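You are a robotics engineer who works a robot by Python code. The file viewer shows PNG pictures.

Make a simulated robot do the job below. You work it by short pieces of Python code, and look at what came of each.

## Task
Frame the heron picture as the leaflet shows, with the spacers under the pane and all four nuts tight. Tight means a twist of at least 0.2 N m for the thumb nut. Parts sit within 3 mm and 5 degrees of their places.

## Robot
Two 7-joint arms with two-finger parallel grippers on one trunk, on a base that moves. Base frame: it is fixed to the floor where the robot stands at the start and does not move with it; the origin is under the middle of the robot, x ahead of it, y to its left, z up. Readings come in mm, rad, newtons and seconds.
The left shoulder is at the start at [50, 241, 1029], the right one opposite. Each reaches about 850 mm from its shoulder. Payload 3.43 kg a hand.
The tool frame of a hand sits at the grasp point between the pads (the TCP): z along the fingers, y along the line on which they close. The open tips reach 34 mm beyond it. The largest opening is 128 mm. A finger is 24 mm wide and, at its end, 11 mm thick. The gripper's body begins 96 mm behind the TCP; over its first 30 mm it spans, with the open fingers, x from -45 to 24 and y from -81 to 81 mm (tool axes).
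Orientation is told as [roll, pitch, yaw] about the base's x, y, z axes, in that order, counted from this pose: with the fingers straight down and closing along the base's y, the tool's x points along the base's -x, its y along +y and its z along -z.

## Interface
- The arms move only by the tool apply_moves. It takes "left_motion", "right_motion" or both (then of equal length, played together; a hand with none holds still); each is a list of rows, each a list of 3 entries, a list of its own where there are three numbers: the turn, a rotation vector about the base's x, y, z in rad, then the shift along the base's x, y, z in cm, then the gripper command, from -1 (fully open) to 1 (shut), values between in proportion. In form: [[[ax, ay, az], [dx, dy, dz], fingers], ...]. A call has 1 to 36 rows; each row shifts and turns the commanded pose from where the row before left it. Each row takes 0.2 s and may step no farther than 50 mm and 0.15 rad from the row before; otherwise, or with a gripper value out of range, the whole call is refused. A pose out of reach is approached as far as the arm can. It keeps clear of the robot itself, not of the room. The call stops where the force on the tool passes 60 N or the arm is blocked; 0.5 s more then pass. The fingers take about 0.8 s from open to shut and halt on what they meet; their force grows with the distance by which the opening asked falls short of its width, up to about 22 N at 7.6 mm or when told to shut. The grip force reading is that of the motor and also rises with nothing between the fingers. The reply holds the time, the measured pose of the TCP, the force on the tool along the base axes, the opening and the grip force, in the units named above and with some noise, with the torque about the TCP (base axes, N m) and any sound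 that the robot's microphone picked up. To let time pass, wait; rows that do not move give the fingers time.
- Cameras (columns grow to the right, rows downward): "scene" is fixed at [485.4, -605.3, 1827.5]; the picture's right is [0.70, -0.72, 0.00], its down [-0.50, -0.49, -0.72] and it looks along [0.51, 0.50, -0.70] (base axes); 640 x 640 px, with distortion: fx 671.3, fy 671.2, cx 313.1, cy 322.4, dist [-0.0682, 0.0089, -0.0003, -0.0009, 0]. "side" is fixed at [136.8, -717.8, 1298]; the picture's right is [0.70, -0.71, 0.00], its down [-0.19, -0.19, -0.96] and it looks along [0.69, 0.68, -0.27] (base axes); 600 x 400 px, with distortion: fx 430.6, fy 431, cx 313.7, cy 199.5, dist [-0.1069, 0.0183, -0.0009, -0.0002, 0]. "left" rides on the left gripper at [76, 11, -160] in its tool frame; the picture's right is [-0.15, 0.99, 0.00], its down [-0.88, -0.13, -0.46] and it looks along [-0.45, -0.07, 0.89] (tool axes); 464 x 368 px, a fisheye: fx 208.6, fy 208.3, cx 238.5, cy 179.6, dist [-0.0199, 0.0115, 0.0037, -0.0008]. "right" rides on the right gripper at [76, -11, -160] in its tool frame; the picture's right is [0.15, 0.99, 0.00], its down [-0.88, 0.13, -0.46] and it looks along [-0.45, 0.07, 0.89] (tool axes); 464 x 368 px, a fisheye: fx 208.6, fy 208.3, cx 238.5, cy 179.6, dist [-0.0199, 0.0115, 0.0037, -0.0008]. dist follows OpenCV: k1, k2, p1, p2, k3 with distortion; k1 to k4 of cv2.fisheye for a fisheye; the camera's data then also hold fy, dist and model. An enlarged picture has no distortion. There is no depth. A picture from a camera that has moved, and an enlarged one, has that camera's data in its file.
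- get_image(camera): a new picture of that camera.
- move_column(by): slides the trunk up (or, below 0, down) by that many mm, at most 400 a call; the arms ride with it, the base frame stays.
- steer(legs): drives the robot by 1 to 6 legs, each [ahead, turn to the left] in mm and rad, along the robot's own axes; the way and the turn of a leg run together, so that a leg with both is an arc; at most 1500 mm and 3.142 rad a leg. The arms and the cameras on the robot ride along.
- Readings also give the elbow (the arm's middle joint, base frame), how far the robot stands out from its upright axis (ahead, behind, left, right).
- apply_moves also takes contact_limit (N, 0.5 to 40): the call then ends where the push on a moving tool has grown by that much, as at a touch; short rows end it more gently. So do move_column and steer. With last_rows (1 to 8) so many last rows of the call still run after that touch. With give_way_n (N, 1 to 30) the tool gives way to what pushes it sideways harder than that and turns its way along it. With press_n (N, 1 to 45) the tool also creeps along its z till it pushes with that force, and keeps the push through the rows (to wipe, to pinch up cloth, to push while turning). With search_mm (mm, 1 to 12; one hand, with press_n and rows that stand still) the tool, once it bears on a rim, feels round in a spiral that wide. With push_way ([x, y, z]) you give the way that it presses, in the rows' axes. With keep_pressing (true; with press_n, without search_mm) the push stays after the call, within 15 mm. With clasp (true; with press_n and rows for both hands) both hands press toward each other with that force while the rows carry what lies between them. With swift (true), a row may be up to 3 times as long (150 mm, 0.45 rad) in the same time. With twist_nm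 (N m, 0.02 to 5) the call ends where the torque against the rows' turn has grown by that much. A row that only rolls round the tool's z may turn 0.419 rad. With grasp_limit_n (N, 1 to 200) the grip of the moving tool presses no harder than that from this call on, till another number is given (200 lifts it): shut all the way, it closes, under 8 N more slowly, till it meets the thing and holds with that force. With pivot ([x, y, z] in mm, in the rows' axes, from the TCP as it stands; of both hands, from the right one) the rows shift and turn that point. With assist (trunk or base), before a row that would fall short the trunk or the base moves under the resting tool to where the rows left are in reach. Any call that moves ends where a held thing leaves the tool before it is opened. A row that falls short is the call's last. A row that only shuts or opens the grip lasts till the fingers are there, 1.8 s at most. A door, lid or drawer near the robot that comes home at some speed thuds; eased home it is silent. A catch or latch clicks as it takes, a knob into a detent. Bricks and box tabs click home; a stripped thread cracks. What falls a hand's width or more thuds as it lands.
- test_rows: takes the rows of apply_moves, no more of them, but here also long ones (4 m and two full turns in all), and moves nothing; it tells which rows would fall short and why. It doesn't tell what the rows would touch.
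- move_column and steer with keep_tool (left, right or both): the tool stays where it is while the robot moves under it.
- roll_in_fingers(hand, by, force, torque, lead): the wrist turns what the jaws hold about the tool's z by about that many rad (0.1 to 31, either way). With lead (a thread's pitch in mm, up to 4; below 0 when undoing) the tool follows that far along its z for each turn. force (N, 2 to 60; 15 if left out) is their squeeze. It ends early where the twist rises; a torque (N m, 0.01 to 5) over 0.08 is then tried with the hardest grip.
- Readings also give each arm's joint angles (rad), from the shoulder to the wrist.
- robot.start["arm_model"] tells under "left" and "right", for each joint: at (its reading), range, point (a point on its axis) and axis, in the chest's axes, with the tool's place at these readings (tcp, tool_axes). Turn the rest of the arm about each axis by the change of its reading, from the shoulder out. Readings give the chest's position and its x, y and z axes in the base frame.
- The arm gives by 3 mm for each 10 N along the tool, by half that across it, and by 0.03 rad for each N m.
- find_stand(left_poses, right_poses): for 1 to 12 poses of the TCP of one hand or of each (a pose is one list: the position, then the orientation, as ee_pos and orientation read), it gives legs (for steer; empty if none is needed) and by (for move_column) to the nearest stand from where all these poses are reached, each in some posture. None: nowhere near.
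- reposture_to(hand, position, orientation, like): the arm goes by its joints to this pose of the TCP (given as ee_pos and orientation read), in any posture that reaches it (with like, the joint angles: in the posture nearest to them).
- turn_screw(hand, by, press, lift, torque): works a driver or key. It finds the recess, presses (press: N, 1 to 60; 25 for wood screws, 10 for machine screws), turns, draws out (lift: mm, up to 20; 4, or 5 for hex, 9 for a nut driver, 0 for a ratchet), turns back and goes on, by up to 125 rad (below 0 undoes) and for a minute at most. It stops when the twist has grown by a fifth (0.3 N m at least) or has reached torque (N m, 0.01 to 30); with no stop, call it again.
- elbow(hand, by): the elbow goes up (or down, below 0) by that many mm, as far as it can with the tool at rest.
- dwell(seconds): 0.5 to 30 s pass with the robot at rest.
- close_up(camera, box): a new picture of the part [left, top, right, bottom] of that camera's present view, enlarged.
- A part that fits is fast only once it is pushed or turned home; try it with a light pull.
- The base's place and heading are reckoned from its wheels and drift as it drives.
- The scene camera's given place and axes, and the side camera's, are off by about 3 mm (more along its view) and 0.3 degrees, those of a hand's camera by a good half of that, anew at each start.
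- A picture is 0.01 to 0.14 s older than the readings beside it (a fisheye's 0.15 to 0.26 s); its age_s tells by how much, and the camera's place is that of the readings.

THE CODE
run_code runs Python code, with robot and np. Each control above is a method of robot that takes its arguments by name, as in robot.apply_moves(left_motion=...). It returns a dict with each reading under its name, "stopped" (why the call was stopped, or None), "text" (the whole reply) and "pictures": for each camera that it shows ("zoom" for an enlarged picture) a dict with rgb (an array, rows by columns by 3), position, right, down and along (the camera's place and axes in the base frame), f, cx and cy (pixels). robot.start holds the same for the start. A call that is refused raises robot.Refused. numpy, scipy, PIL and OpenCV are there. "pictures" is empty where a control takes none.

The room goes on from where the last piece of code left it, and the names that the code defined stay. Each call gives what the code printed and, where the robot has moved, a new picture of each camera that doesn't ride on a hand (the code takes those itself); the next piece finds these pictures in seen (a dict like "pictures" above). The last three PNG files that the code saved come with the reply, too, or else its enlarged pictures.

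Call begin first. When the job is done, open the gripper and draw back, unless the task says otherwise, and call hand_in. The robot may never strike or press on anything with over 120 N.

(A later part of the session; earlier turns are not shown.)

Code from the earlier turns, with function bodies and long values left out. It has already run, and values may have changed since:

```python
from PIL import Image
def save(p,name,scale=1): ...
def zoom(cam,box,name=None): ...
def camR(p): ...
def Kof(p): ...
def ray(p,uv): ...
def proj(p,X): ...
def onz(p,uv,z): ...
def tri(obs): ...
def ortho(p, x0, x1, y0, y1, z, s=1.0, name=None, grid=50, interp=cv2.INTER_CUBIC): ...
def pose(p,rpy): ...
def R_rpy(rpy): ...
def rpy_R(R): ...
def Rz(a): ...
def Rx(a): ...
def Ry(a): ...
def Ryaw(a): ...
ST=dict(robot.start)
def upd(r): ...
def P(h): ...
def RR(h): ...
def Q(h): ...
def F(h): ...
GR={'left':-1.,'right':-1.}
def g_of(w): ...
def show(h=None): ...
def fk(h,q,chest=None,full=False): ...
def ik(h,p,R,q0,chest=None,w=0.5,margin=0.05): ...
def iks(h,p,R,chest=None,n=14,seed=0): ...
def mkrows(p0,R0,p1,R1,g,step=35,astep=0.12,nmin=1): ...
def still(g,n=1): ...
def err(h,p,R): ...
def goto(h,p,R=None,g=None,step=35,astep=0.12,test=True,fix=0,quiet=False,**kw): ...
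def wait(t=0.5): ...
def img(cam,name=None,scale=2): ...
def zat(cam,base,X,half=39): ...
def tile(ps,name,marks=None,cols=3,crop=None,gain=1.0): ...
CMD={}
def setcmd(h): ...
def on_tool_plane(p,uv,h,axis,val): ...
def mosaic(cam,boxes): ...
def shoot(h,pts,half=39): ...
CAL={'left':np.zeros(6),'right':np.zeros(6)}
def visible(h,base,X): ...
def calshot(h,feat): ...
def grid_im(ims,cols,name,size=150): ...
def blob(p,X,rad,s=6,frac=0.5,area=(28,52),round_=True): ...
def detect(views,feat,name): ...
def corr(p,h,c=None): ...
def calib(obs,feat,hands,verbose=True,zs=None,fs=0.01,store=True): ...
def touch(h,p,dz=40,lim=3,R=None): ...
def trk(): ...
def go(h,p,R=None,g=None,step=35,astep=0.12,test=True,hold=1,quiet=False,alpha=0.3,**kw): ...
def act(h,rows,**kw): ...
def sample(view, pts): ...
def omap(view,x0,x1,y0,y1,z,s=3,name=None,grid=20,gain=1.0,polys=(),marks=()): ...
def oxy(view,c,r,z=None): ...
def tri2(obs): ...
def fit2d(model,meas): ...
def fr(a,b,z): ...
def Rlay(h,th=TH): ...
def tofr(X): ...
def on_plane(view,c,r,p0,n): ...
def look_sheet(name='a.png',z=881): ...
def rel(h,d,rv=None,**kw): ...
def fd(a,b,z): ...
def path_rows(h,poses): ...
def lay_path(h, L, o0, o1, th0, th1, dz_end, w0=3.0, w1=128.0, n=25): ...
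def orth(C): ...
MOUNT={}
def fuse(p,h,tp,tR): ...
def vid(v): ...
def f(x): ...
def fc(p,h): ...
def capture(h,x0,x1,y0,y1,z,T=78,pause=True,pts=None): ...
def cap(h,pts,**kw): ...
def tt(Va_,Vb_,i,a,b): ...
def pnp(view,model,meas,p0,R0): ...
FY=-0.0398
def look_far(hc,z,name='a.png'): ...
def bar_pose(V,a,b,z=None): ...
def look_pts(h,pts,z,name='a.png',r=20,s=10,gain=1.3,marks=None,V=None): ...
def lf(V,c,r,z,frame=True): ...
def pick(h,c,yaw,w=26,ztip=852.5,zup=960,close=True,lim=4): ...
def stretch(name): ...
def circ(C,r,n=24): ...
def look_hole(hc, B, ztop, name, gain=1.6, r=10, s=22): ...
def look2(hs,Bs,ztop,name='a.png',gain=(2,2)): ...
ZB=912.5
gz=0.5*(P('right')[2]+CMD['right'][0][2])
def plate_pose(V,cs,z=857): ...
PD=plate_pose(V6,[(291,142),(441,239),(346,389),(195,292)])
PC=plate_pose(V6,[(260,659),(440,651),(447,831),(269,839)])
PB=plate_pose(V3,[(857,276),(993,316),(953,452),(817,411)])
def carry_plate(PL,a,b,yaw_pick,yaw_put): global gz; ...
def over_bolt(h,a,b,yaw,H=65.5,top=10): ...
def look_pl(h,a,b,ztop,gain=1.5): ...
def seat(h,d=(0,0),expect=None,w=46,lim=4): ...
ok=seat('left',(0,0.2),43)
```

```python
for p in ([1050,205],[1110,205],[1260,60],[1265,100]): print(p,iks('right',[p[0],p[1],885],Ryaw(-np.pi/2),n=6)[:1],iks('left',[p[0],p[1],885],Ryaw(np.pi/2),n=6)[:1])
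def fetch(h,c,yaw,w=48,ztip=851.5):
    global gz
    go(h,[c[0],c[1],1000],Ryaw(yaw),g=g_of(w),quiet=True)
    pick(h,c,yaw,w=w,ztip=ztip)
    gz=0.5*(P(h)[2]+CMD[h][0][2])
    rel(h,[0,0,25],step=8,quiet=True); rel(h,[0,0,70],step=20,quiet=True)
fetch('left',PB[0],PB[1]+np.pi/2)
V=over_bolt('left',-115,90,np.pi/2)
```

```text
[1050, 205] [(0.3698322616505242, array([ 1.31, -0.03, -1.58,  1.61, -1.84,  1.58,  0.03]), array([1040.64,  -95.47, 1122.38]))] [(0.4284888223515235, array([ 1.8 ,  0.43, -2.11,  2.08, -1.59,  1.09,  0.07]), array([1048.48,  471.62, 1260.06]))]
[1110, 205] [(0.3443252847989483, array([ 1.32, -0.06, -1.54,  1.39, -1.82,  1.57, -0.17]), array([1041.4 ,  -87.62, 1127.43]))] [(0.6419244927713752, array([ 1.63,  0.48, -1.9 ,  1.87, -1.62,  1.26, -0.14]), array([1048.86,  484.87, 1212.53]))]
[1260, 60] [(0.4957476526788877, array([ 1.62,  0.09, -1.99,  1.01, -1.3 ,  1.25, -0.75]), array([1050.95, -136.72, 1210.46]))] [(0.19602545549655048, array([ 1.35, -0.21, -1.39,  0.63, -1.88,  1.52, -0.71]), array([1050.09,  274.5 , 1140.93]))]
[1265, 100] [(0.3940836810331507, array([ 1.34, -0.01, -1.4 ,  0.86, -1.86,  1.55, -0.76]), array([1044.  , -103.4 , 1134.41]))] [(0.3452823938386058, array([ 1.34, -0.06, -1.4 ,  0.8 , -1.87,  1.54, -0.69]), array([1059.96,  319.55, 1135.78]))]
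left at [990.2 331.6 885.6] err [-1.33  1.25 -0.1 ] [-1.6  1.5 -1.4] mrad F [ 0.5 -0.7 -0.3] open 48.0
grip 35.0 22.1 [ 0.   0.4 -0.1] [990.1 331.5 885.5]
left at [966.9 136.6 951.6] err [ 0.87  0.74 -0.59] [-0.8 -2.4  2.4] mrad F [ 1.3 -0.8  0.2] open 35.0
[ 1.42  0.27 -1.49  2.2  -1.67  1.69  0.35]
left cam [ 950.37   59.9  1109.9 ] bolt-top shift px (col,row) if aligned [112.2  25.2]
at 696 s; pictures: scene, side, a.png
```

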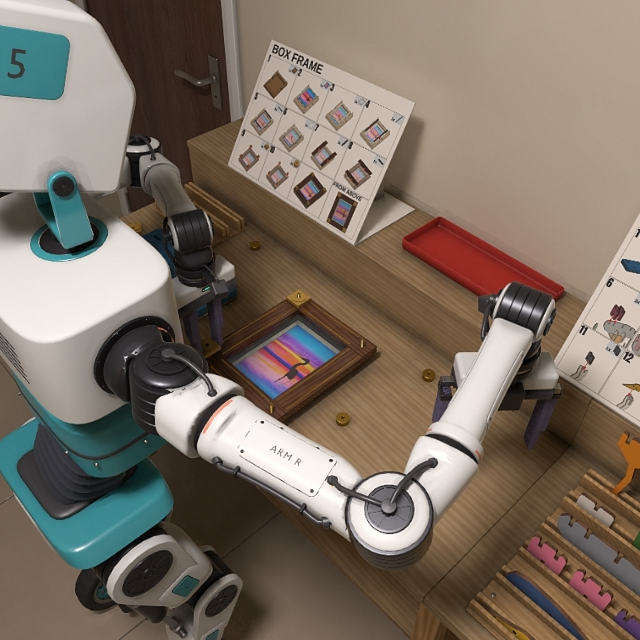

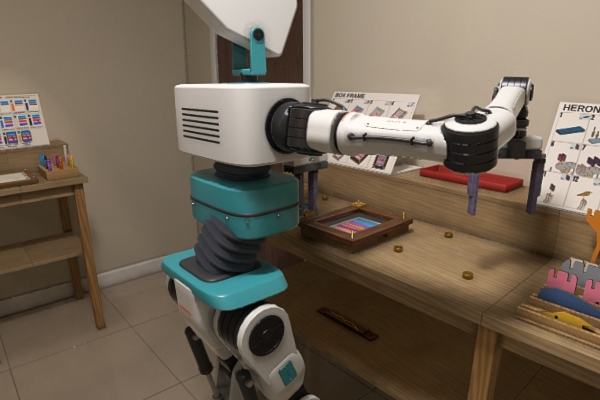

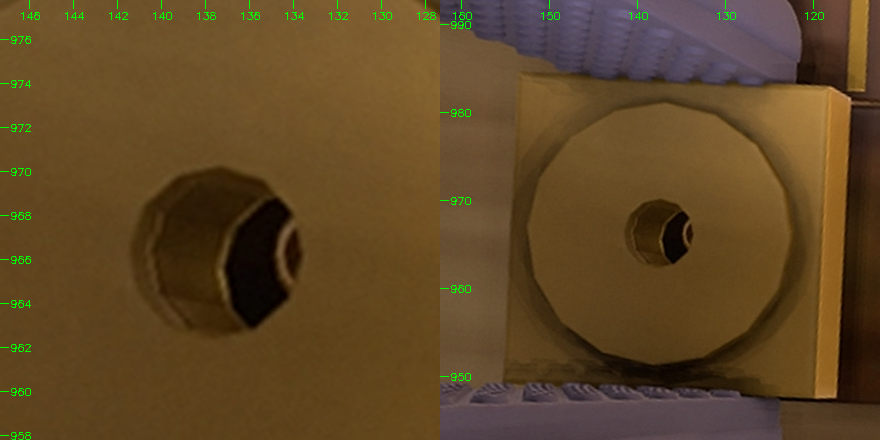

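```python
rel('left',[1.0,0.2,-0.5])
ok=seat('left',(0,0),43); print(ok)
V=look_pts('left',[fr(-115,90,900)],900,gain=1.5,r=35,s=7)
def setdown(h,xy,yaw,w=48):
    go(h,[xy[0],xy[1],gz+90],Ryaw(yaw),quiet=True)
    go(h,[xy[0],xy[1],gz+8],step=15,contact_limit=4,quiet=True)
    rel(h,[0,0,-11],step=1.2,contact_limit=3); print('height',P(h)[2]-gz)
    act(h,still(g_of(w),3)); rel(h,[0,0,20],step=6,contact_limit=4,quiet=True); rel(h,[0,0,80],quiet=True)
if ok:
    fetch('left',PC[0],PC[1]+np.pi/2); setdown('left',[1045,208],np.pi/2+FY)
    fetch('left',PD[0],PD[1]+np.pi/2); setdown('left',[1135,205],np.pi/2+FY)
    go('left',[1100,430,1040],Ryaw(np.pi/2),quiet=True)
```

```text
left at [968.1 137.4 951.5] err [ 0.24 -0.23 -0.69] [-0.4 -1.2  1.2] mrad F [ 0.4 -0.5 -0.8] open 35.0
left at [967.4 136.5 943.2] err [ 0.94  0.67 -0.39] [-0.4 -1.2  1.2] mrad F [-0.7 -0.4  0.2] open 35.0
STOPPED: stopped in row 15 (left hand): the force on the tool changed by as much as was asked; the commanded pose now l
left at [967.7 137.2 927.9] err [ 0.64 -0.03 -4.09] [-0.4 -1.2  1.2] mrad F [-0.5  0.1  0.6] open 35.0
height 42.38499999999999 expected 43
True
left at [1031.   619.9  886. ] err [ 0.  -0.7 -0.5] [ 3.   1.1 -2.7] mrad F [-0.2 -0.7 -0.2] open 48.4
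grip 35.1 22.4 [-0.5 -0.5 -0.2] [1031.   619.8  885.9]
STOPPED: stopped in row 10 (left hand): the force on the tool changed by as much as was asked; the commanded pose now l
left at [1044.3  207.7  885.8] err [ 0.34  0.24 -2.93] [ 0.5 -0.4 -0.1] mrad F [0.2 0.3 0.2] open 35.1
height 0.024999999999977263
left at [1126.6  626.8  885.6] err [ 0.3  -0.45 -0.1 ] [ 0.8  3.1 -0.9] mrad F [0.  0.9 0.6] open 48.3
grip 35.0 22.4 [ 0.5 -0.3 -0.4] [1126.6  626.6  885.6]
STOPPED: stopped in row 8 (left hand): the force on the tool changed by as much as was asked; the commanded pose now li
left at [1134.   205.9  886.1] err [ 0.76 -0.72 -3.52] [ 1.  -3.   2.4] mrad F [-0.4  0.1  1.4] open 35.0
height 0.5349999999999682
at 758 s; pictures: scene, side, a.png
```

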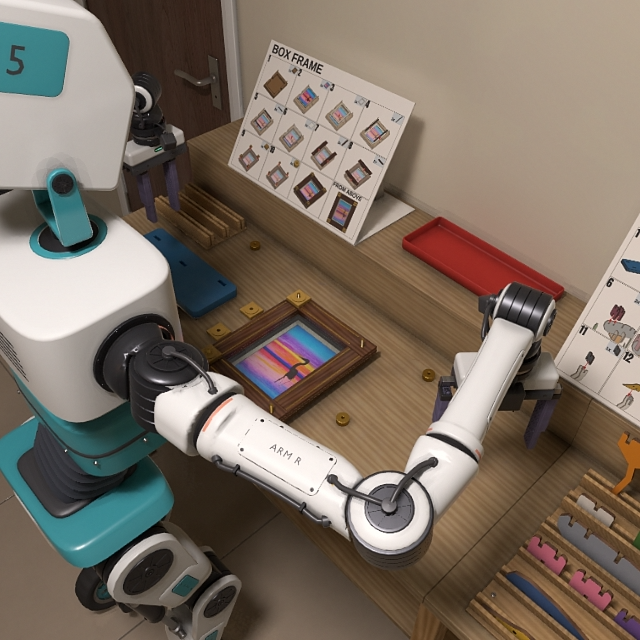

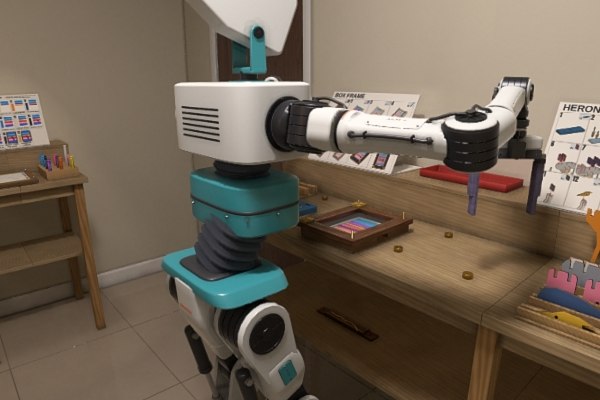

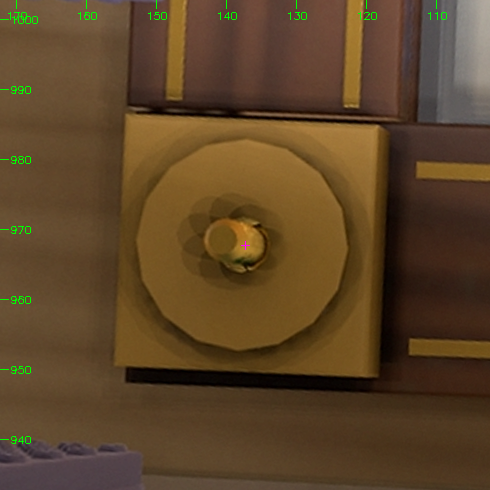

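```python
go('left',[1100,540,1050],Ryaw(np.pi/2),quiet=True)
go('right',[1090,-100,1020],Ryaw(-np.pi/2),quiet=True)
go('right',[1095,150,1000],Ryaw(-np.pi/2),g=-1,quiet=True)
V8=capture('right',1015,1165,180,235,858); omap(V8,1005,1175,165,250,857,5,'b.png',gain=1.3)
T1=blob(V8['tiles'][0],[1044.5,207.8,860],12)[0]
def findhole(V,X):
    best=min(V['tiles'],key=lambda t:np.abs(proj(t,X)-232).max()); return blob(best,X,12)[0]
T1=findhole(V8,[1044.5,207.8,860]);T2=findhole(V8,[1134.4,205.5,860]);print(T1,T2)
fetch('right',T2,-np.pi/2+FY)
V=over_bolt('right',115,-90,-np.pi/2)
```

```text
[1043.93  206.16  860.  ] [1133.51  206.19  860.  ]
right at [1132.   208.1  884.4] err [ 1.51 -1.91  1.1 ] [-1.   0.   5.4] mrad F [ 0.  -0.5 -1.2] open 47.4
grip 35.0 22.0 [ 0.2 -0.6 -0.3] [1132.   208.1  884.3]
right at [1189.7  -53.9  950. ] err [0.73 2.23 0.23] [-3.   0.6 -1.4] mrad F [-0.2 -0.3 -0.4] open 35.0
[ 1.47  0.61 -1.47  1.6  -1.65  1.61 -0.59]
right cam [1180.66   23.02 1109.66] bolt-top shift px (col,row) if aligned [-108.4   14.2]
at 780 s; pictures: scene, side, b.png, a.png
```

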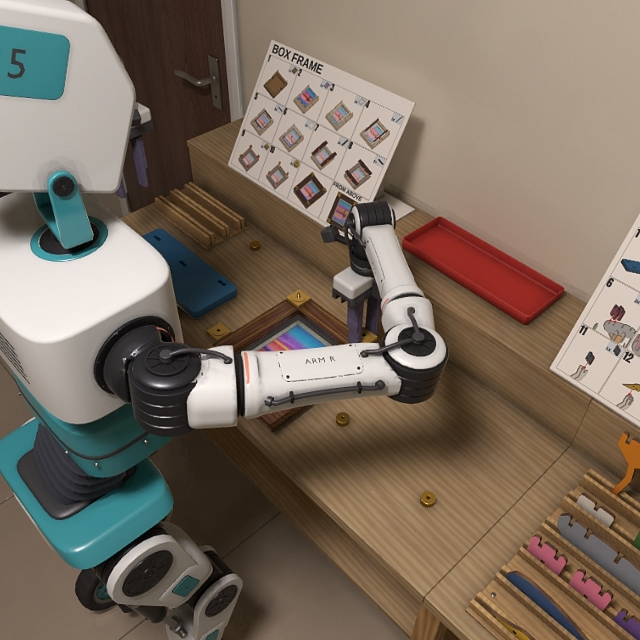

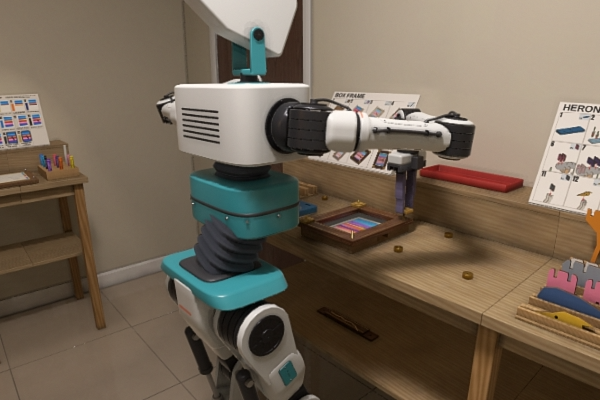

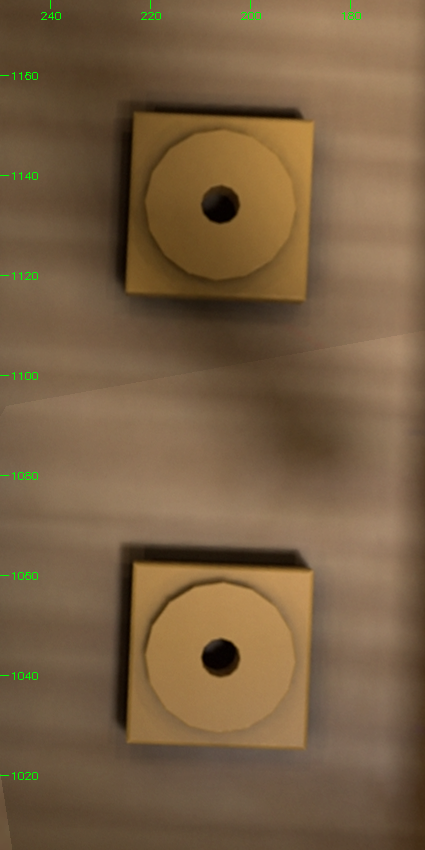

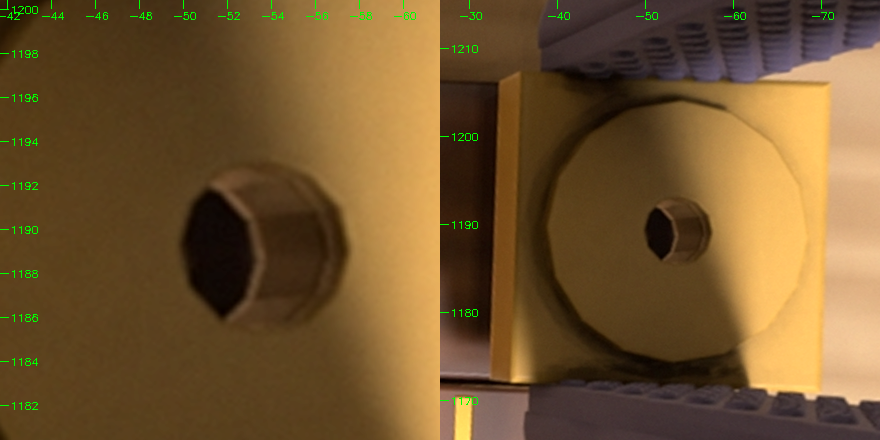

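```python
rel('right',[1.1,2.0,-0.3]); V=look_pl('right',115,-90,925.2)
```

```text
right at [1190.4  -49.5  951. ] err [ 0.76 -1.29 -1.18] [ 0.5  0.2 -0.7] mrad F [ 0.   0.4 -1. ] open 35.0
right cam [1182.06   25.72 1110.11] bolt-top shift px (col,row) if aligned [-109.4   11.8]
at 782 s; pictures: scene, side, a.png
```

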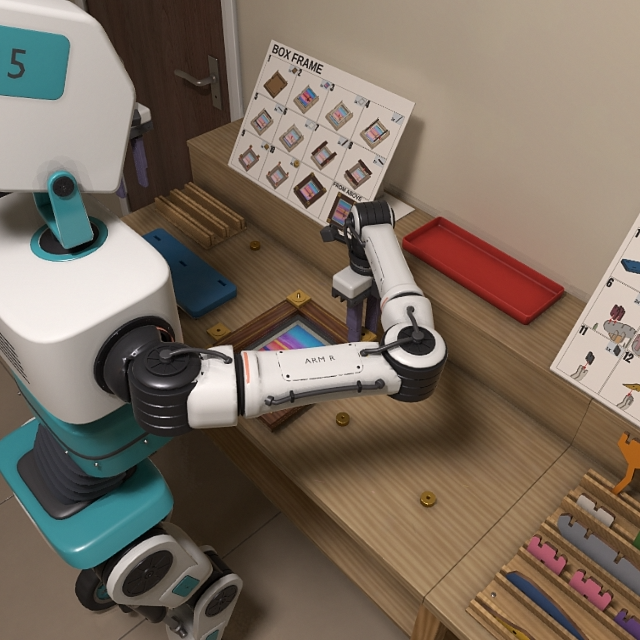

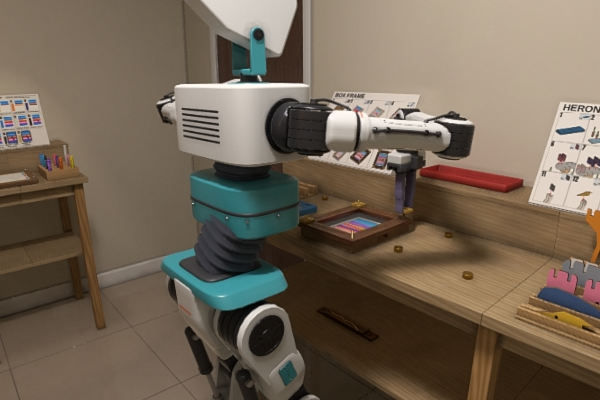

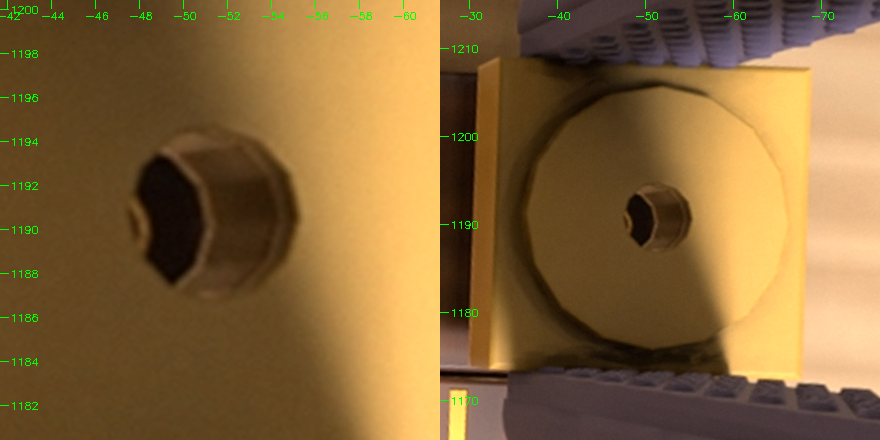

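```python
ok=seat('right',(-0.1,0),43); print(ok)
V=look_pts('right',[fr(115,-90,900)],900,'b.png',gain=1.5,r=35,s=7)
if ok:
    fetch('right',T1,-np.pi/2+FY)
    V=over_bolt('right',-115,-90,-np.pi/2)
```

```text
right at [1190.7  -49.8  943.7] err [ 0.36 -0.99 -1.88] [-1.5  0.3 -0.7] mrad F [ 0.2  0.7 -0.1] open 35.0
STOPPED: stopped in row 15 (right hand): the force on the tool changed by as much as was asked; the commanded pose now 
right at [1190.7  -50.7  927.8] err [ 0.36 -0.09 -4.98] [ 0.5  0.2 -0.7] mrad F [ 0.5 -0.6  0.2] open 35.0
height 43.065000000000055 expected 43
True
right at [1044.4  205.1  883.8] err [-0.47  1.06  1.7 ] [ 3.  -0.1  1.4] mrad F [-0.4  0.  -0.2] open 48.2
grip 35.1 22.0 [ 0.4 -1.2 -0.7] [1044.4  205.1  883.8]
right at [962.2 -42.4 950.1] err [-1.59 -0.12 -0.21] [-1.7 -1.   0.4] mrad F [-0.3  0.2 -0.7] open 34.9
[ 1.42  0.85 -1.48  2.49 -1.65  1.64  0.06]
right cam [ 953.75   34.16 1109.16] bolt-top shift px (col,row) if aligned [-111.5   10. ]
at 808 s; pictures: scene, side, b.png, a.png
```

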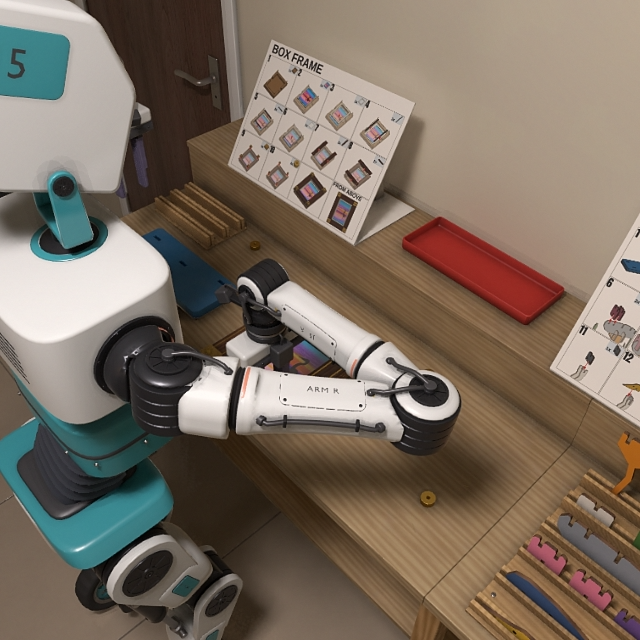

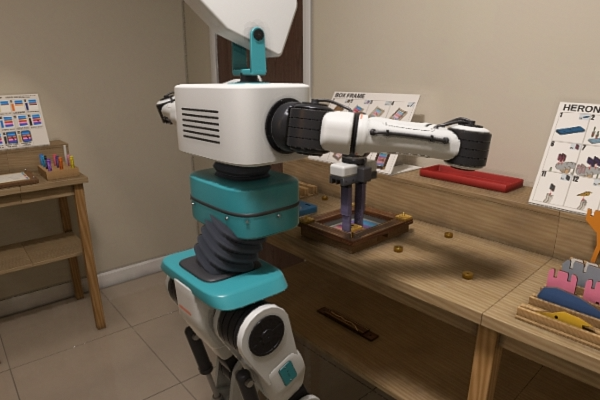

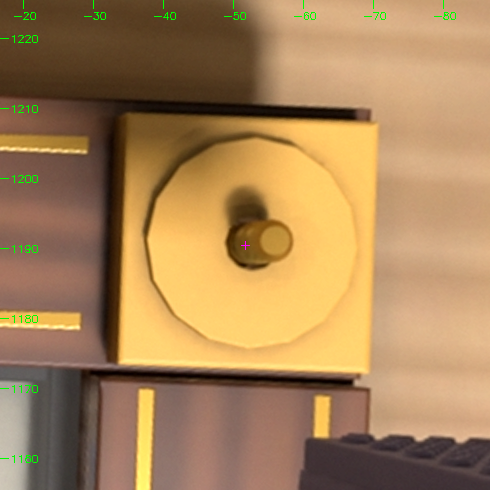

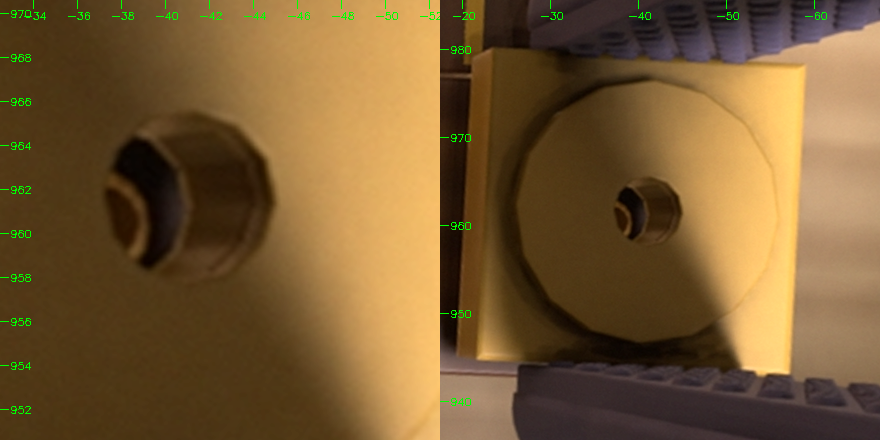

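```python
rel('right',[-0.9,-0.9,-0.3]); V=look_pl('right',-115,-90,925.2)
ok=seat('right',(0,0),43); print(ok)
V=look_pts('right',[fr(-115,-90,900)],900,'b.png',gain=1.5,r=35,s=7); show('right'); print(ST['chest position'])
```

```text
right at [961.5 -43.7 949.3] err [-1.    0.34  0.4 ] [-0.8 -0.5  0.2] mrad F [-0.7 -0.3  0.2] open 34.9
right cam [ 952.95   33.21 1109.51] bolt-top shift px (col,row) if aligned [-107.4   10.9]
right at [962.  -42.4 942.1] err [-1.5  -0.96 -0.4 ] [ 1.2 -0.6  0.2] mrad F [-0.2 -0.6  0.2] open 34.9
STOPPED: stopped in row 16 (right hand): the force on the tool changed by as much as was asked; the commanded pose now 
right at [960.6 -44.1 926.5] err [-0.1   0.74 -3.8 ] [ 1.2 -0.6  0.2] mrad F [0.  0.2 1.1] open 34.9
height 42.10500000000002 expected 43
True
right p [ 960.7  -44.1 1002.3] rpy [-0.003, -0.001, -1.611] F [-0.1 -0.4  0.3] T [0.02, -0.02, -0.01] open 46.0 gf 0.0 q [ 1.52  0.84 -1.34  2.49 -1.44  1.71  0.08] elb [950.2, -339.4, 1194.7]
[700.7, 129.4, 1200.0]
at 819 s; pictures: scene, side, a.png, b.png
```

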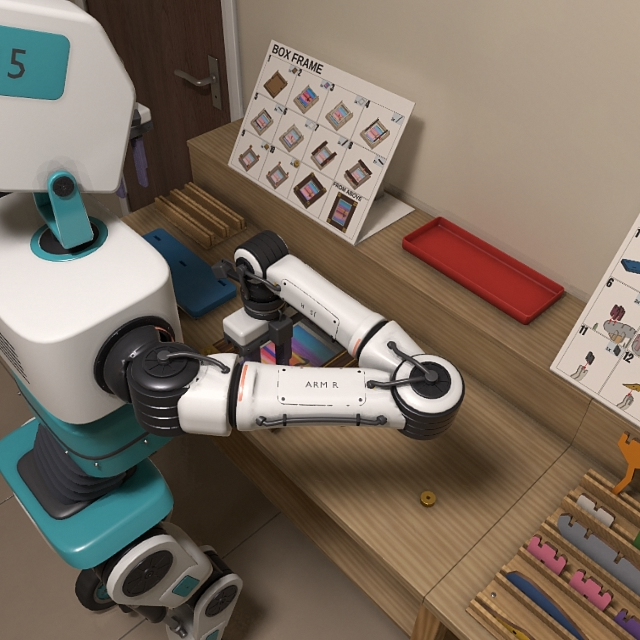

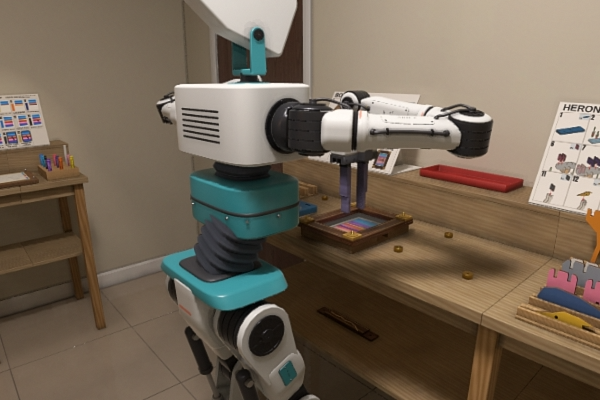

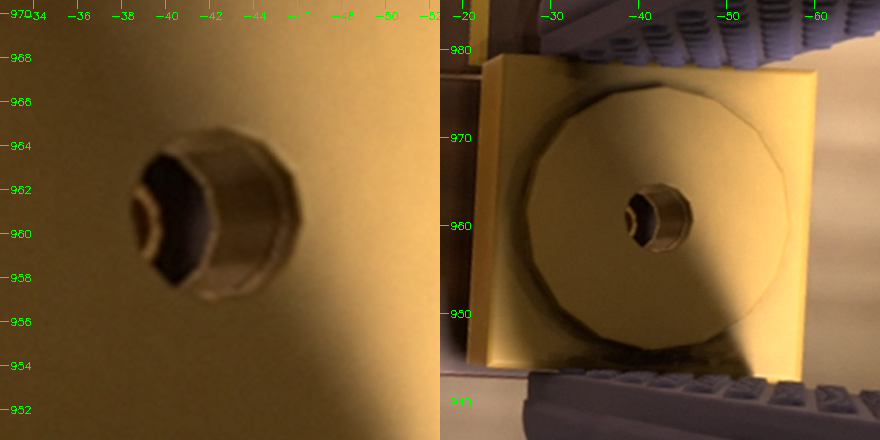

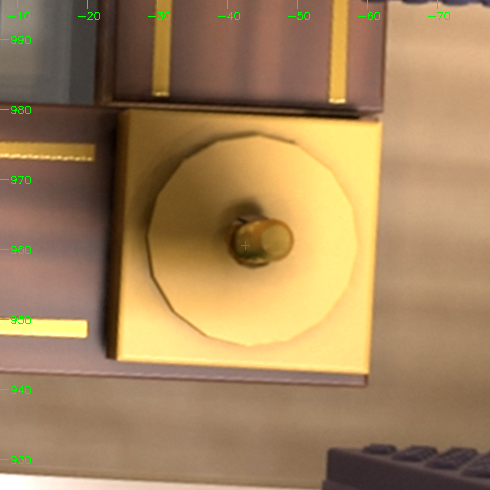

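```python
go('right',[1090,-190,985],Ryaw(-np.pi/2),g=-1,quiet=True); wait()
b=fc(img('right'),'right'); B=fr(115,-90,907); u,v=proj(b,B); print(u,v,b['position'])
V=cap('right',[B,[1057,-125,860],[1250,-172,860]])
t=V['tiles'][0]
# picture in a vertical plane through the bolt, facing the camera
o=V['base']['position']; n=(B-o)*[1,1,0]; n/=np.linalg.norm(n); e=np.array([n[1],-n[0],0])
Z_,E_=np.meshgrid(918-np.arange(500)/25,np.arange(400)/25-8,indexing='ij')
pts=np.r_[B[:2],0]-n*2.8+E_[...,None]*e+Z_[...,None]*[0,0,1]
Image.fromarray(sample(V,pts)).save('a.png')
NB=findhole(V,[1057,-125,860]);NC=findhole(V,[1250,-172,860]);print(NB,NC)
zoom('side',[385,200,425,227],'b.png');
```

```text
341.3220415996915 54.79047837836096 [1076.61 -114.48 1144.31]
[1056.7  -125.11  860.  ] [1250.48 -172.3   860.  ]
at 822 s; pictures: scene, side, a.png, b.png
```

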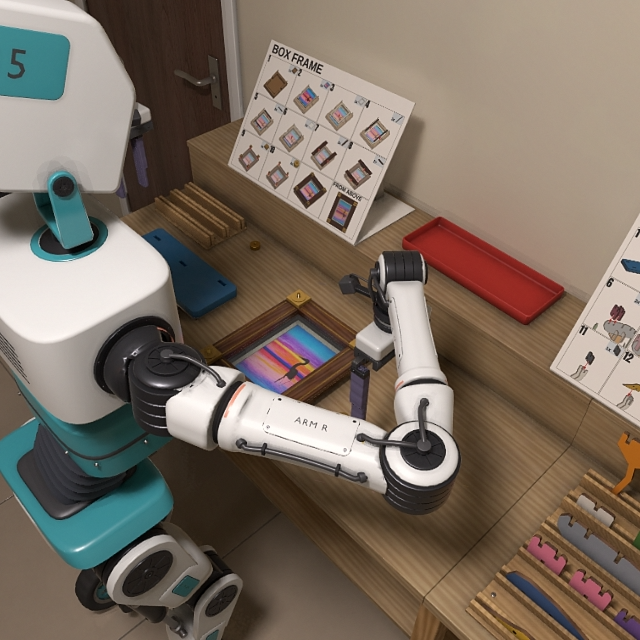

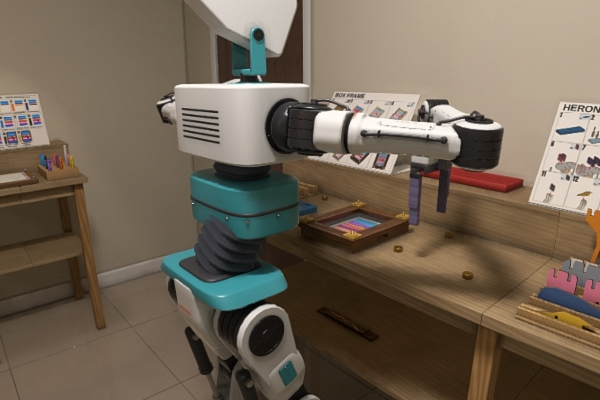

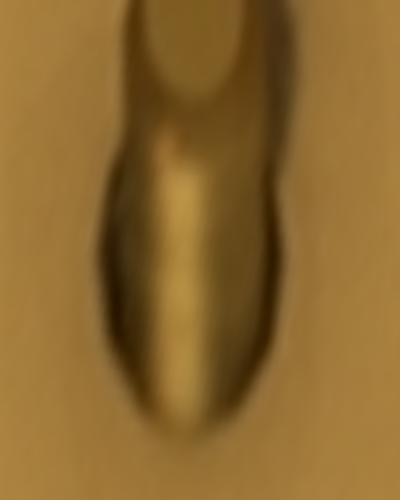

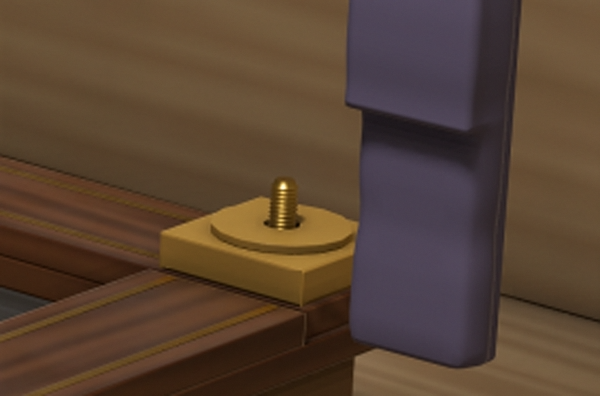

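```python
def nut_offset(h,ztop,name=None):
    V=cap(h,[np.r_[P(h)[:2],ztop]]); t=V['tiles'][0]
    tp=V['base']['position']-RR(h)@(MOUNT[h][0]+MOUNT[h][1]@CAL[h][:3])   # tool position that goes with this camera pose
    X0=tp+RR(h)[:,2]*(tp[2]-ztop)
    im=omap(V,X0[0]-20,X0[0]+20,X0[1]-20,X0[1]+20,ztop,10,grid=0,gain=1.4,polys=[circ(X0,3.6),circ(X0,12.5)])
    Y,_,a=blob(t,X0,10,area=(22,55))
    if name: Image.fromarray(im).save(name)
    return (None if Y is None else (Y-X0)[:2]),im,a
go('right',[NC[0],NC[1],1000],Ryaw(-np.pi/2),g=g_of(38),quiet=True)
pick('right',NC,-np.pi/2,w=38,ztip=852,close=False)
d,im,a=nut_offset('right',860,'a.png');print(d,a)
```

```text
right at [1250.4 -171.7  885.5] err [ 0.08 -0.6   0.5 ] [-5.  -1.   3.2] mrad F [-1.1  0.5 -0.2] open 37.6
None 0
at 830 s; pictures: scene, side, a.png
```

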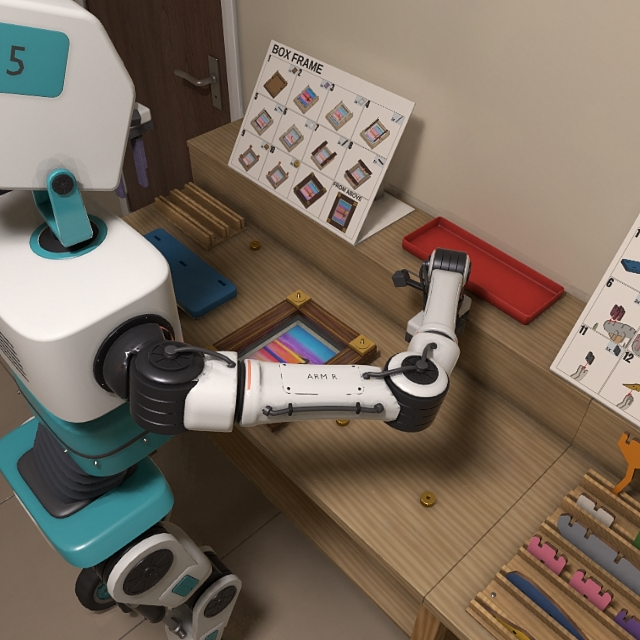

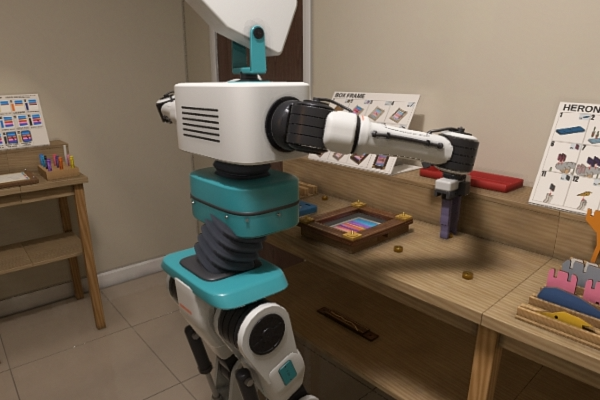

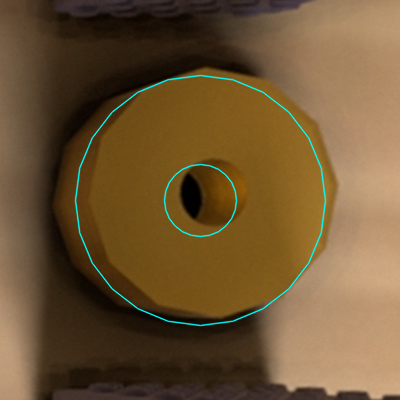

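```python
rel('right',[0.8,-1.3,0],rv=[0,0,np.radians(-12)])
d,im0,a=nut_offset('right',860)
act('right',still(1.,4)); print('grip',ST['right_opening'],ST['right_gripper_force'],F('right'),P('right'))
d,im1,a=nut_offset('right',860);print(d,a)
Image.fromarray(np.hstack([im0,im1])).save('a.png')
gz=0.5*(P('right')[2]+CMD['right'][0][2])
```

```text
right at [1250.9 -173.6  885.7] err [0.36 0.18 0.15] [-4.8 -0.7  0.8] mrad F [-0.9  0.1  0.6] open 37.6
grip 23.1 21.9 [ 0.2  0.6 -0.3] [1250.9 -173.7  885.6]
None 0
at 834 s; pictures: scene, side, a.png
```

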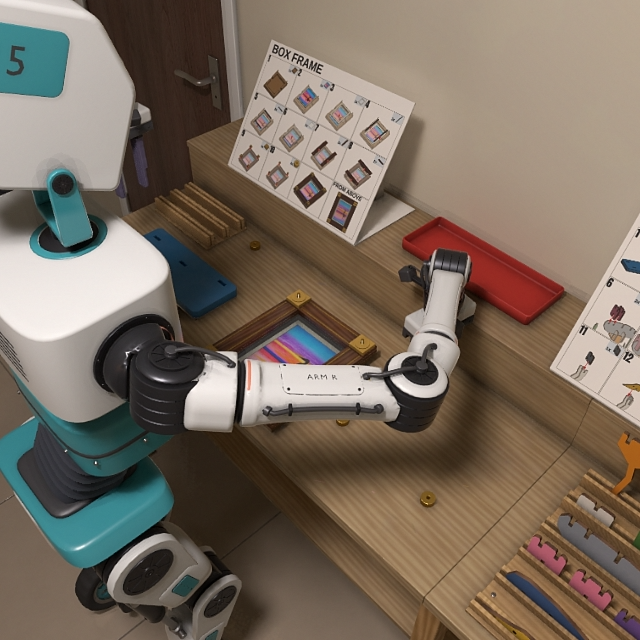

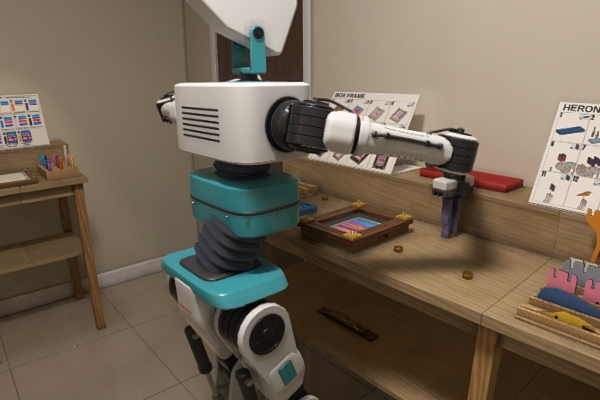

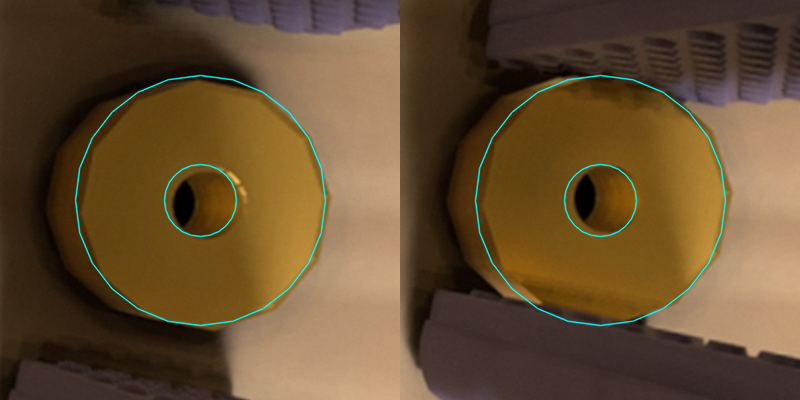

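```python
rel('right',[0,0,25],step=8,quiet=True); rel('right',[0,0,70],step=20,quiet=True)
V=over_bolt('right',115,-90,-np.pi/2,H=65); zoom('side',[385,195,425,222],'b.png');
```

```text
right at [1190.9  -52.7  951.4] err [-0.47  1.03 -0.67] [ 1.   0.3 -0.8] mrad F [ 0.1 -0.2 -0.9] open 23.0
[ 1.42  0.6  -1.41  1.59 -1.7   1.65 -0.59]
right cam [1182.37   24.78 1109.8 ] bolt-top shift px (col,row) if aligned [-106.6   11.2]
at 840 s; pictures: scene, side, a.png, b.png
```

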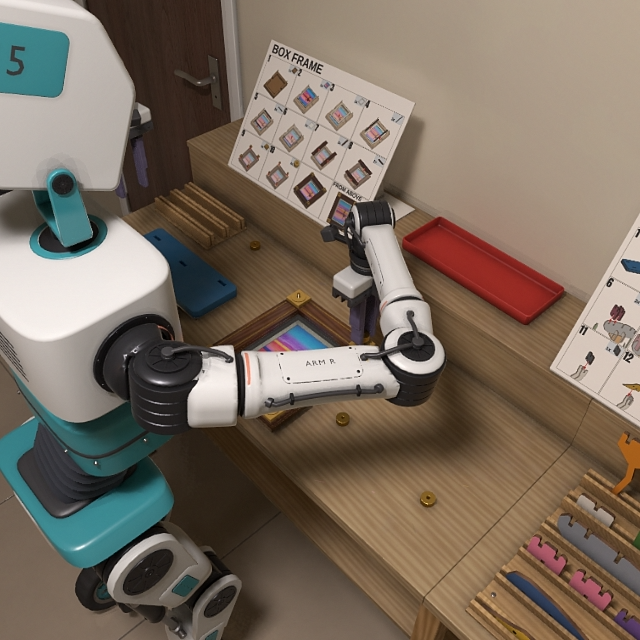

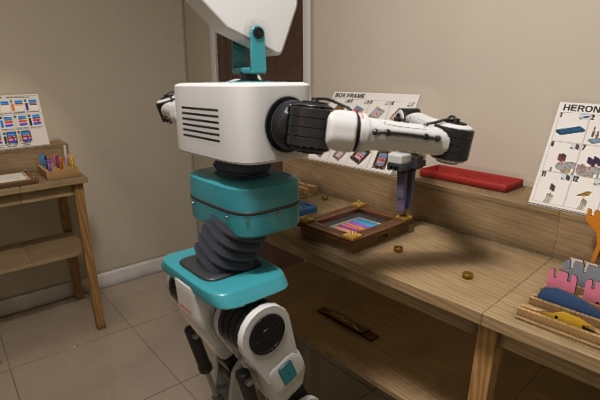

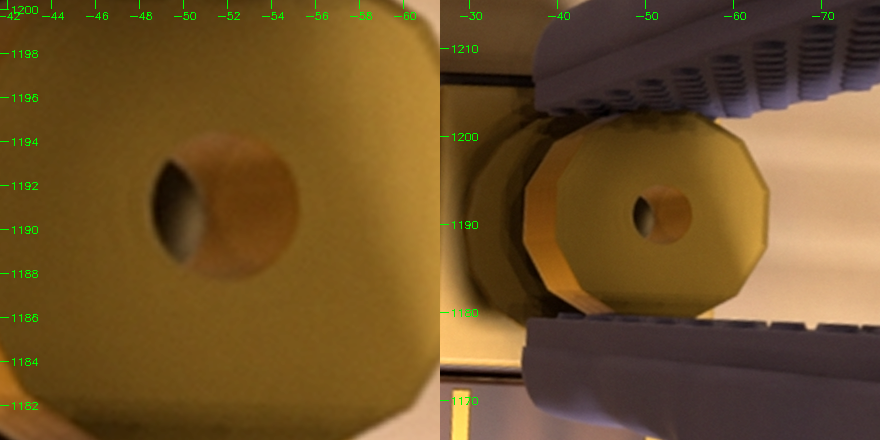

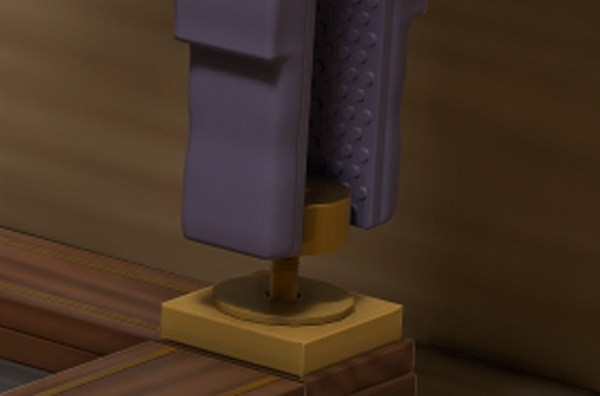

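```python
r=rel('right',[-0.4,0.1,-8],step=0.7,contact_limit=3); print('height',P('right')[2]-gz); show('right')
V=look_pl('right',115,-90,P('right')[2]-gz+860); zoom('side',[385,195,425,222],'b.png');
```

```text
STOPPED: stopped in row 13 (right hand): the force on the tool changed by as much as was asked; the commanded pose now 
right at [1190.   -51.2  942.4] err [ 0.26 -0.89  0.66] [ 0.5  0.2 -0.4] mrad F [ 0.4 -0.1 -0.3] open 22.4
height 56.674999999999955
right p [1190.   -51.2  942.4] rpy [0.001, -0.002, -1.608] F [ 0.4 -0.1 -0.3] T [-0.01, 0.0, -0.03] open 22.4 gf 21.8 q [ 1.41  0.6  -1.42  1.6  -1.71  1.64 -0.59] elb [996.7, -285.0, 1162.0]
right cam [1180.92   24.78 1101.65] bolt-top shift px (col,row) if aligned [-37.1   4.6]
at 844 s; pictures: scene, side, a.png, b.png
```

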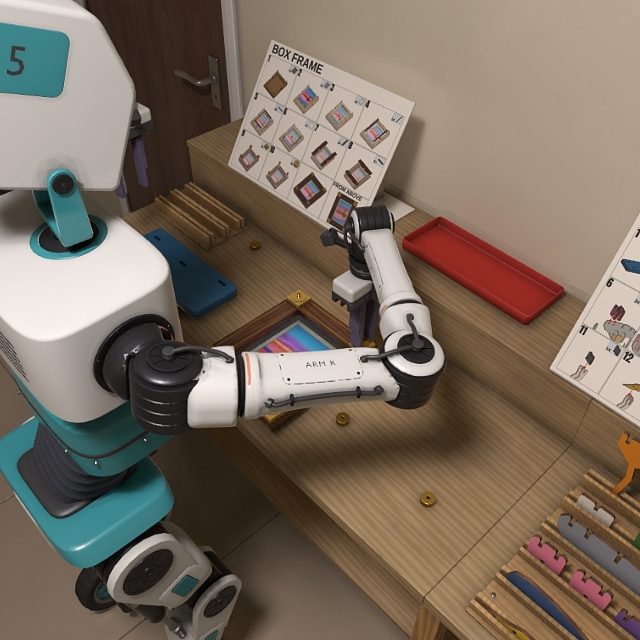

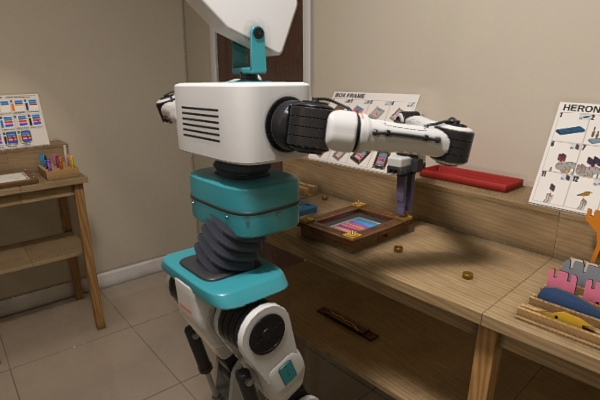

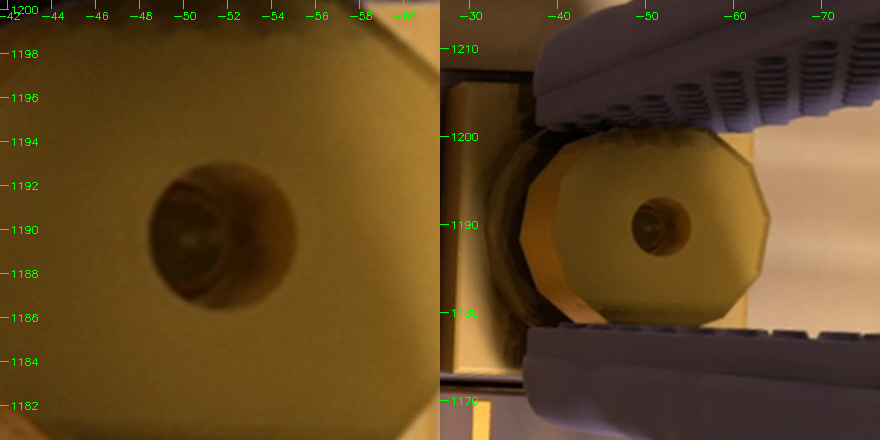

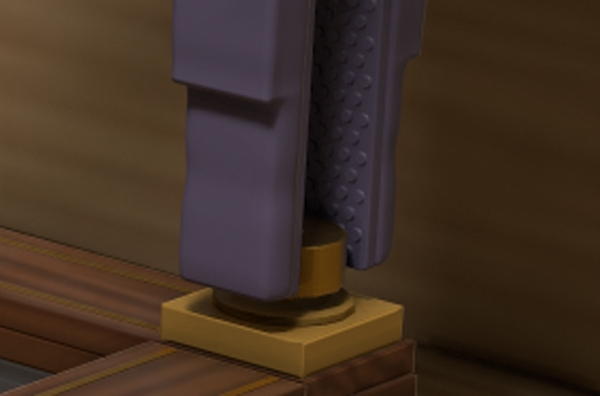

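```python
show('right')
r=robot.roll_in_fingers(hand='right',by=6.28,lead=1.0,torque=0.25)
print(r['text'])
upd(r); setcmd('right')
print(r.keys())
zoom('side',[385,195,425,222],'a.png')
```

```text
right p [1190.   -51.2  942.4] rpy [0.001, -0.002, -1.608] F [ 1.4 -0.5 -0.9] T [0.01, 0.0, 0.0] open 22.4 gf 22.2 q [ 1.41  0.6  -1.42  1.6  -1.71  1.64 -0.59] elb [996.7, -285.0, 1162.0]
time: 861.5
left_ee_pos: [1098.6, 539.3, 1052.1]
left_orientation: [-0.004, -0.004, 1.576]
left_force: [-0.1, 0.3, -0.3]
left_mean force: [0.11, 0.02, 0.13]
left_wrist_torque: [0.02, 0.0, 0.01]
left_opening: 47.9
left_gripper_force: 0.1
left_joint angles: [1.408, 1.407, -1.119, 1.899, -1.504, 1.857, -1.028]
left_elbow: [842.6, 666.1, 1203.2]
right_ee_pos: [1189.6, -52.1, 942.7]
right_orientation: [0.001, 0.0, 1.536]
right_force: [-0.8, -1.0, 0.2]
right_mean force: [0.3, 0.1, 0.04]
right_wrist_torque: [0.0, -0.02, -0.03]
right_opening: 35.9
right_gripper_force: 0.0
right_joint angles: [1.239, 0.562, -1.185, 1.593, -1.848, 1.772, 2.515]
right_elbow: [995.5, -274.2, 1122.3]
trunk travel left (down, up): [-374.0, 27.0]
robot x, y, heading: [701.5, 129.8, -0.039]
stands out: [562.0, 280.0, 606.0, 462.0]
chest position: [700.6, 129.3, 1203.8]
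chest axes: [[0.9992, -0.0406, 0.0], [0.0406, 0.9992, 0.0], [0.0, 0.0, 1.0]]
fingers rolled: 6.283
strokes: 3
dict_keys(['stopped', 'text', 'time', 'left_ee_pos', 'left_orientation', 'left_force', 'left_mean force', 'left_wrist_torque', 'left_opening', 'left_gripper_force', 'left_joint angles', 'left_elbow', 'right_ee_pos', 'right_orientation', 'right_force', 'right_mean force', 'right_wrist_torque', 'right_opening', 'right_gripper_force', 'right_joint angles', 'right_elbow', 'trunk travel left (down, up)', 'robot x, y, heading', 'stands out', 'chest position', 'chest axes', 'fingers rolled', 'strokes', 'pictures'])
at 862 s; pictures: scene, side, a.png
```

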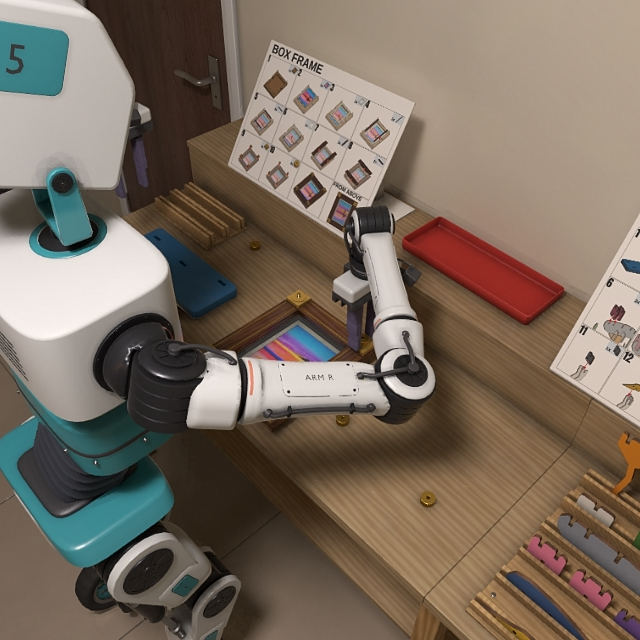

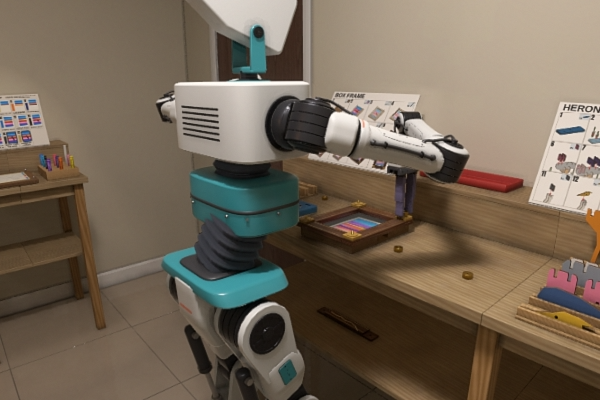

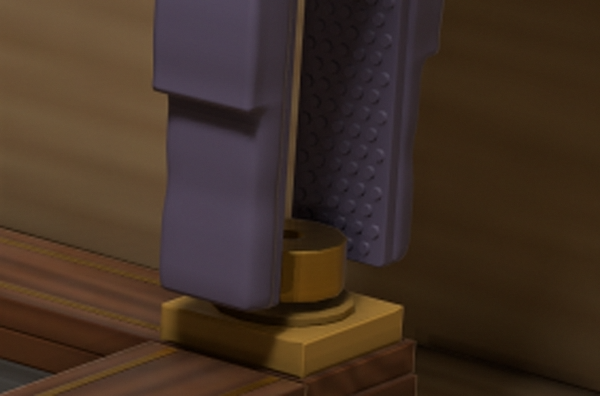

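```python
GR['right']=g_of(35.9)
zoom('side',[395,205,420,222],'a.png')
z=robot.get_image(camera='right')
from PIL import Image
Image.fromarray(z['pictures']['right']['rgb']).resize((928,736)).save('b.png')
```

```text
at 862 s; pictures: a.png, b.png
```

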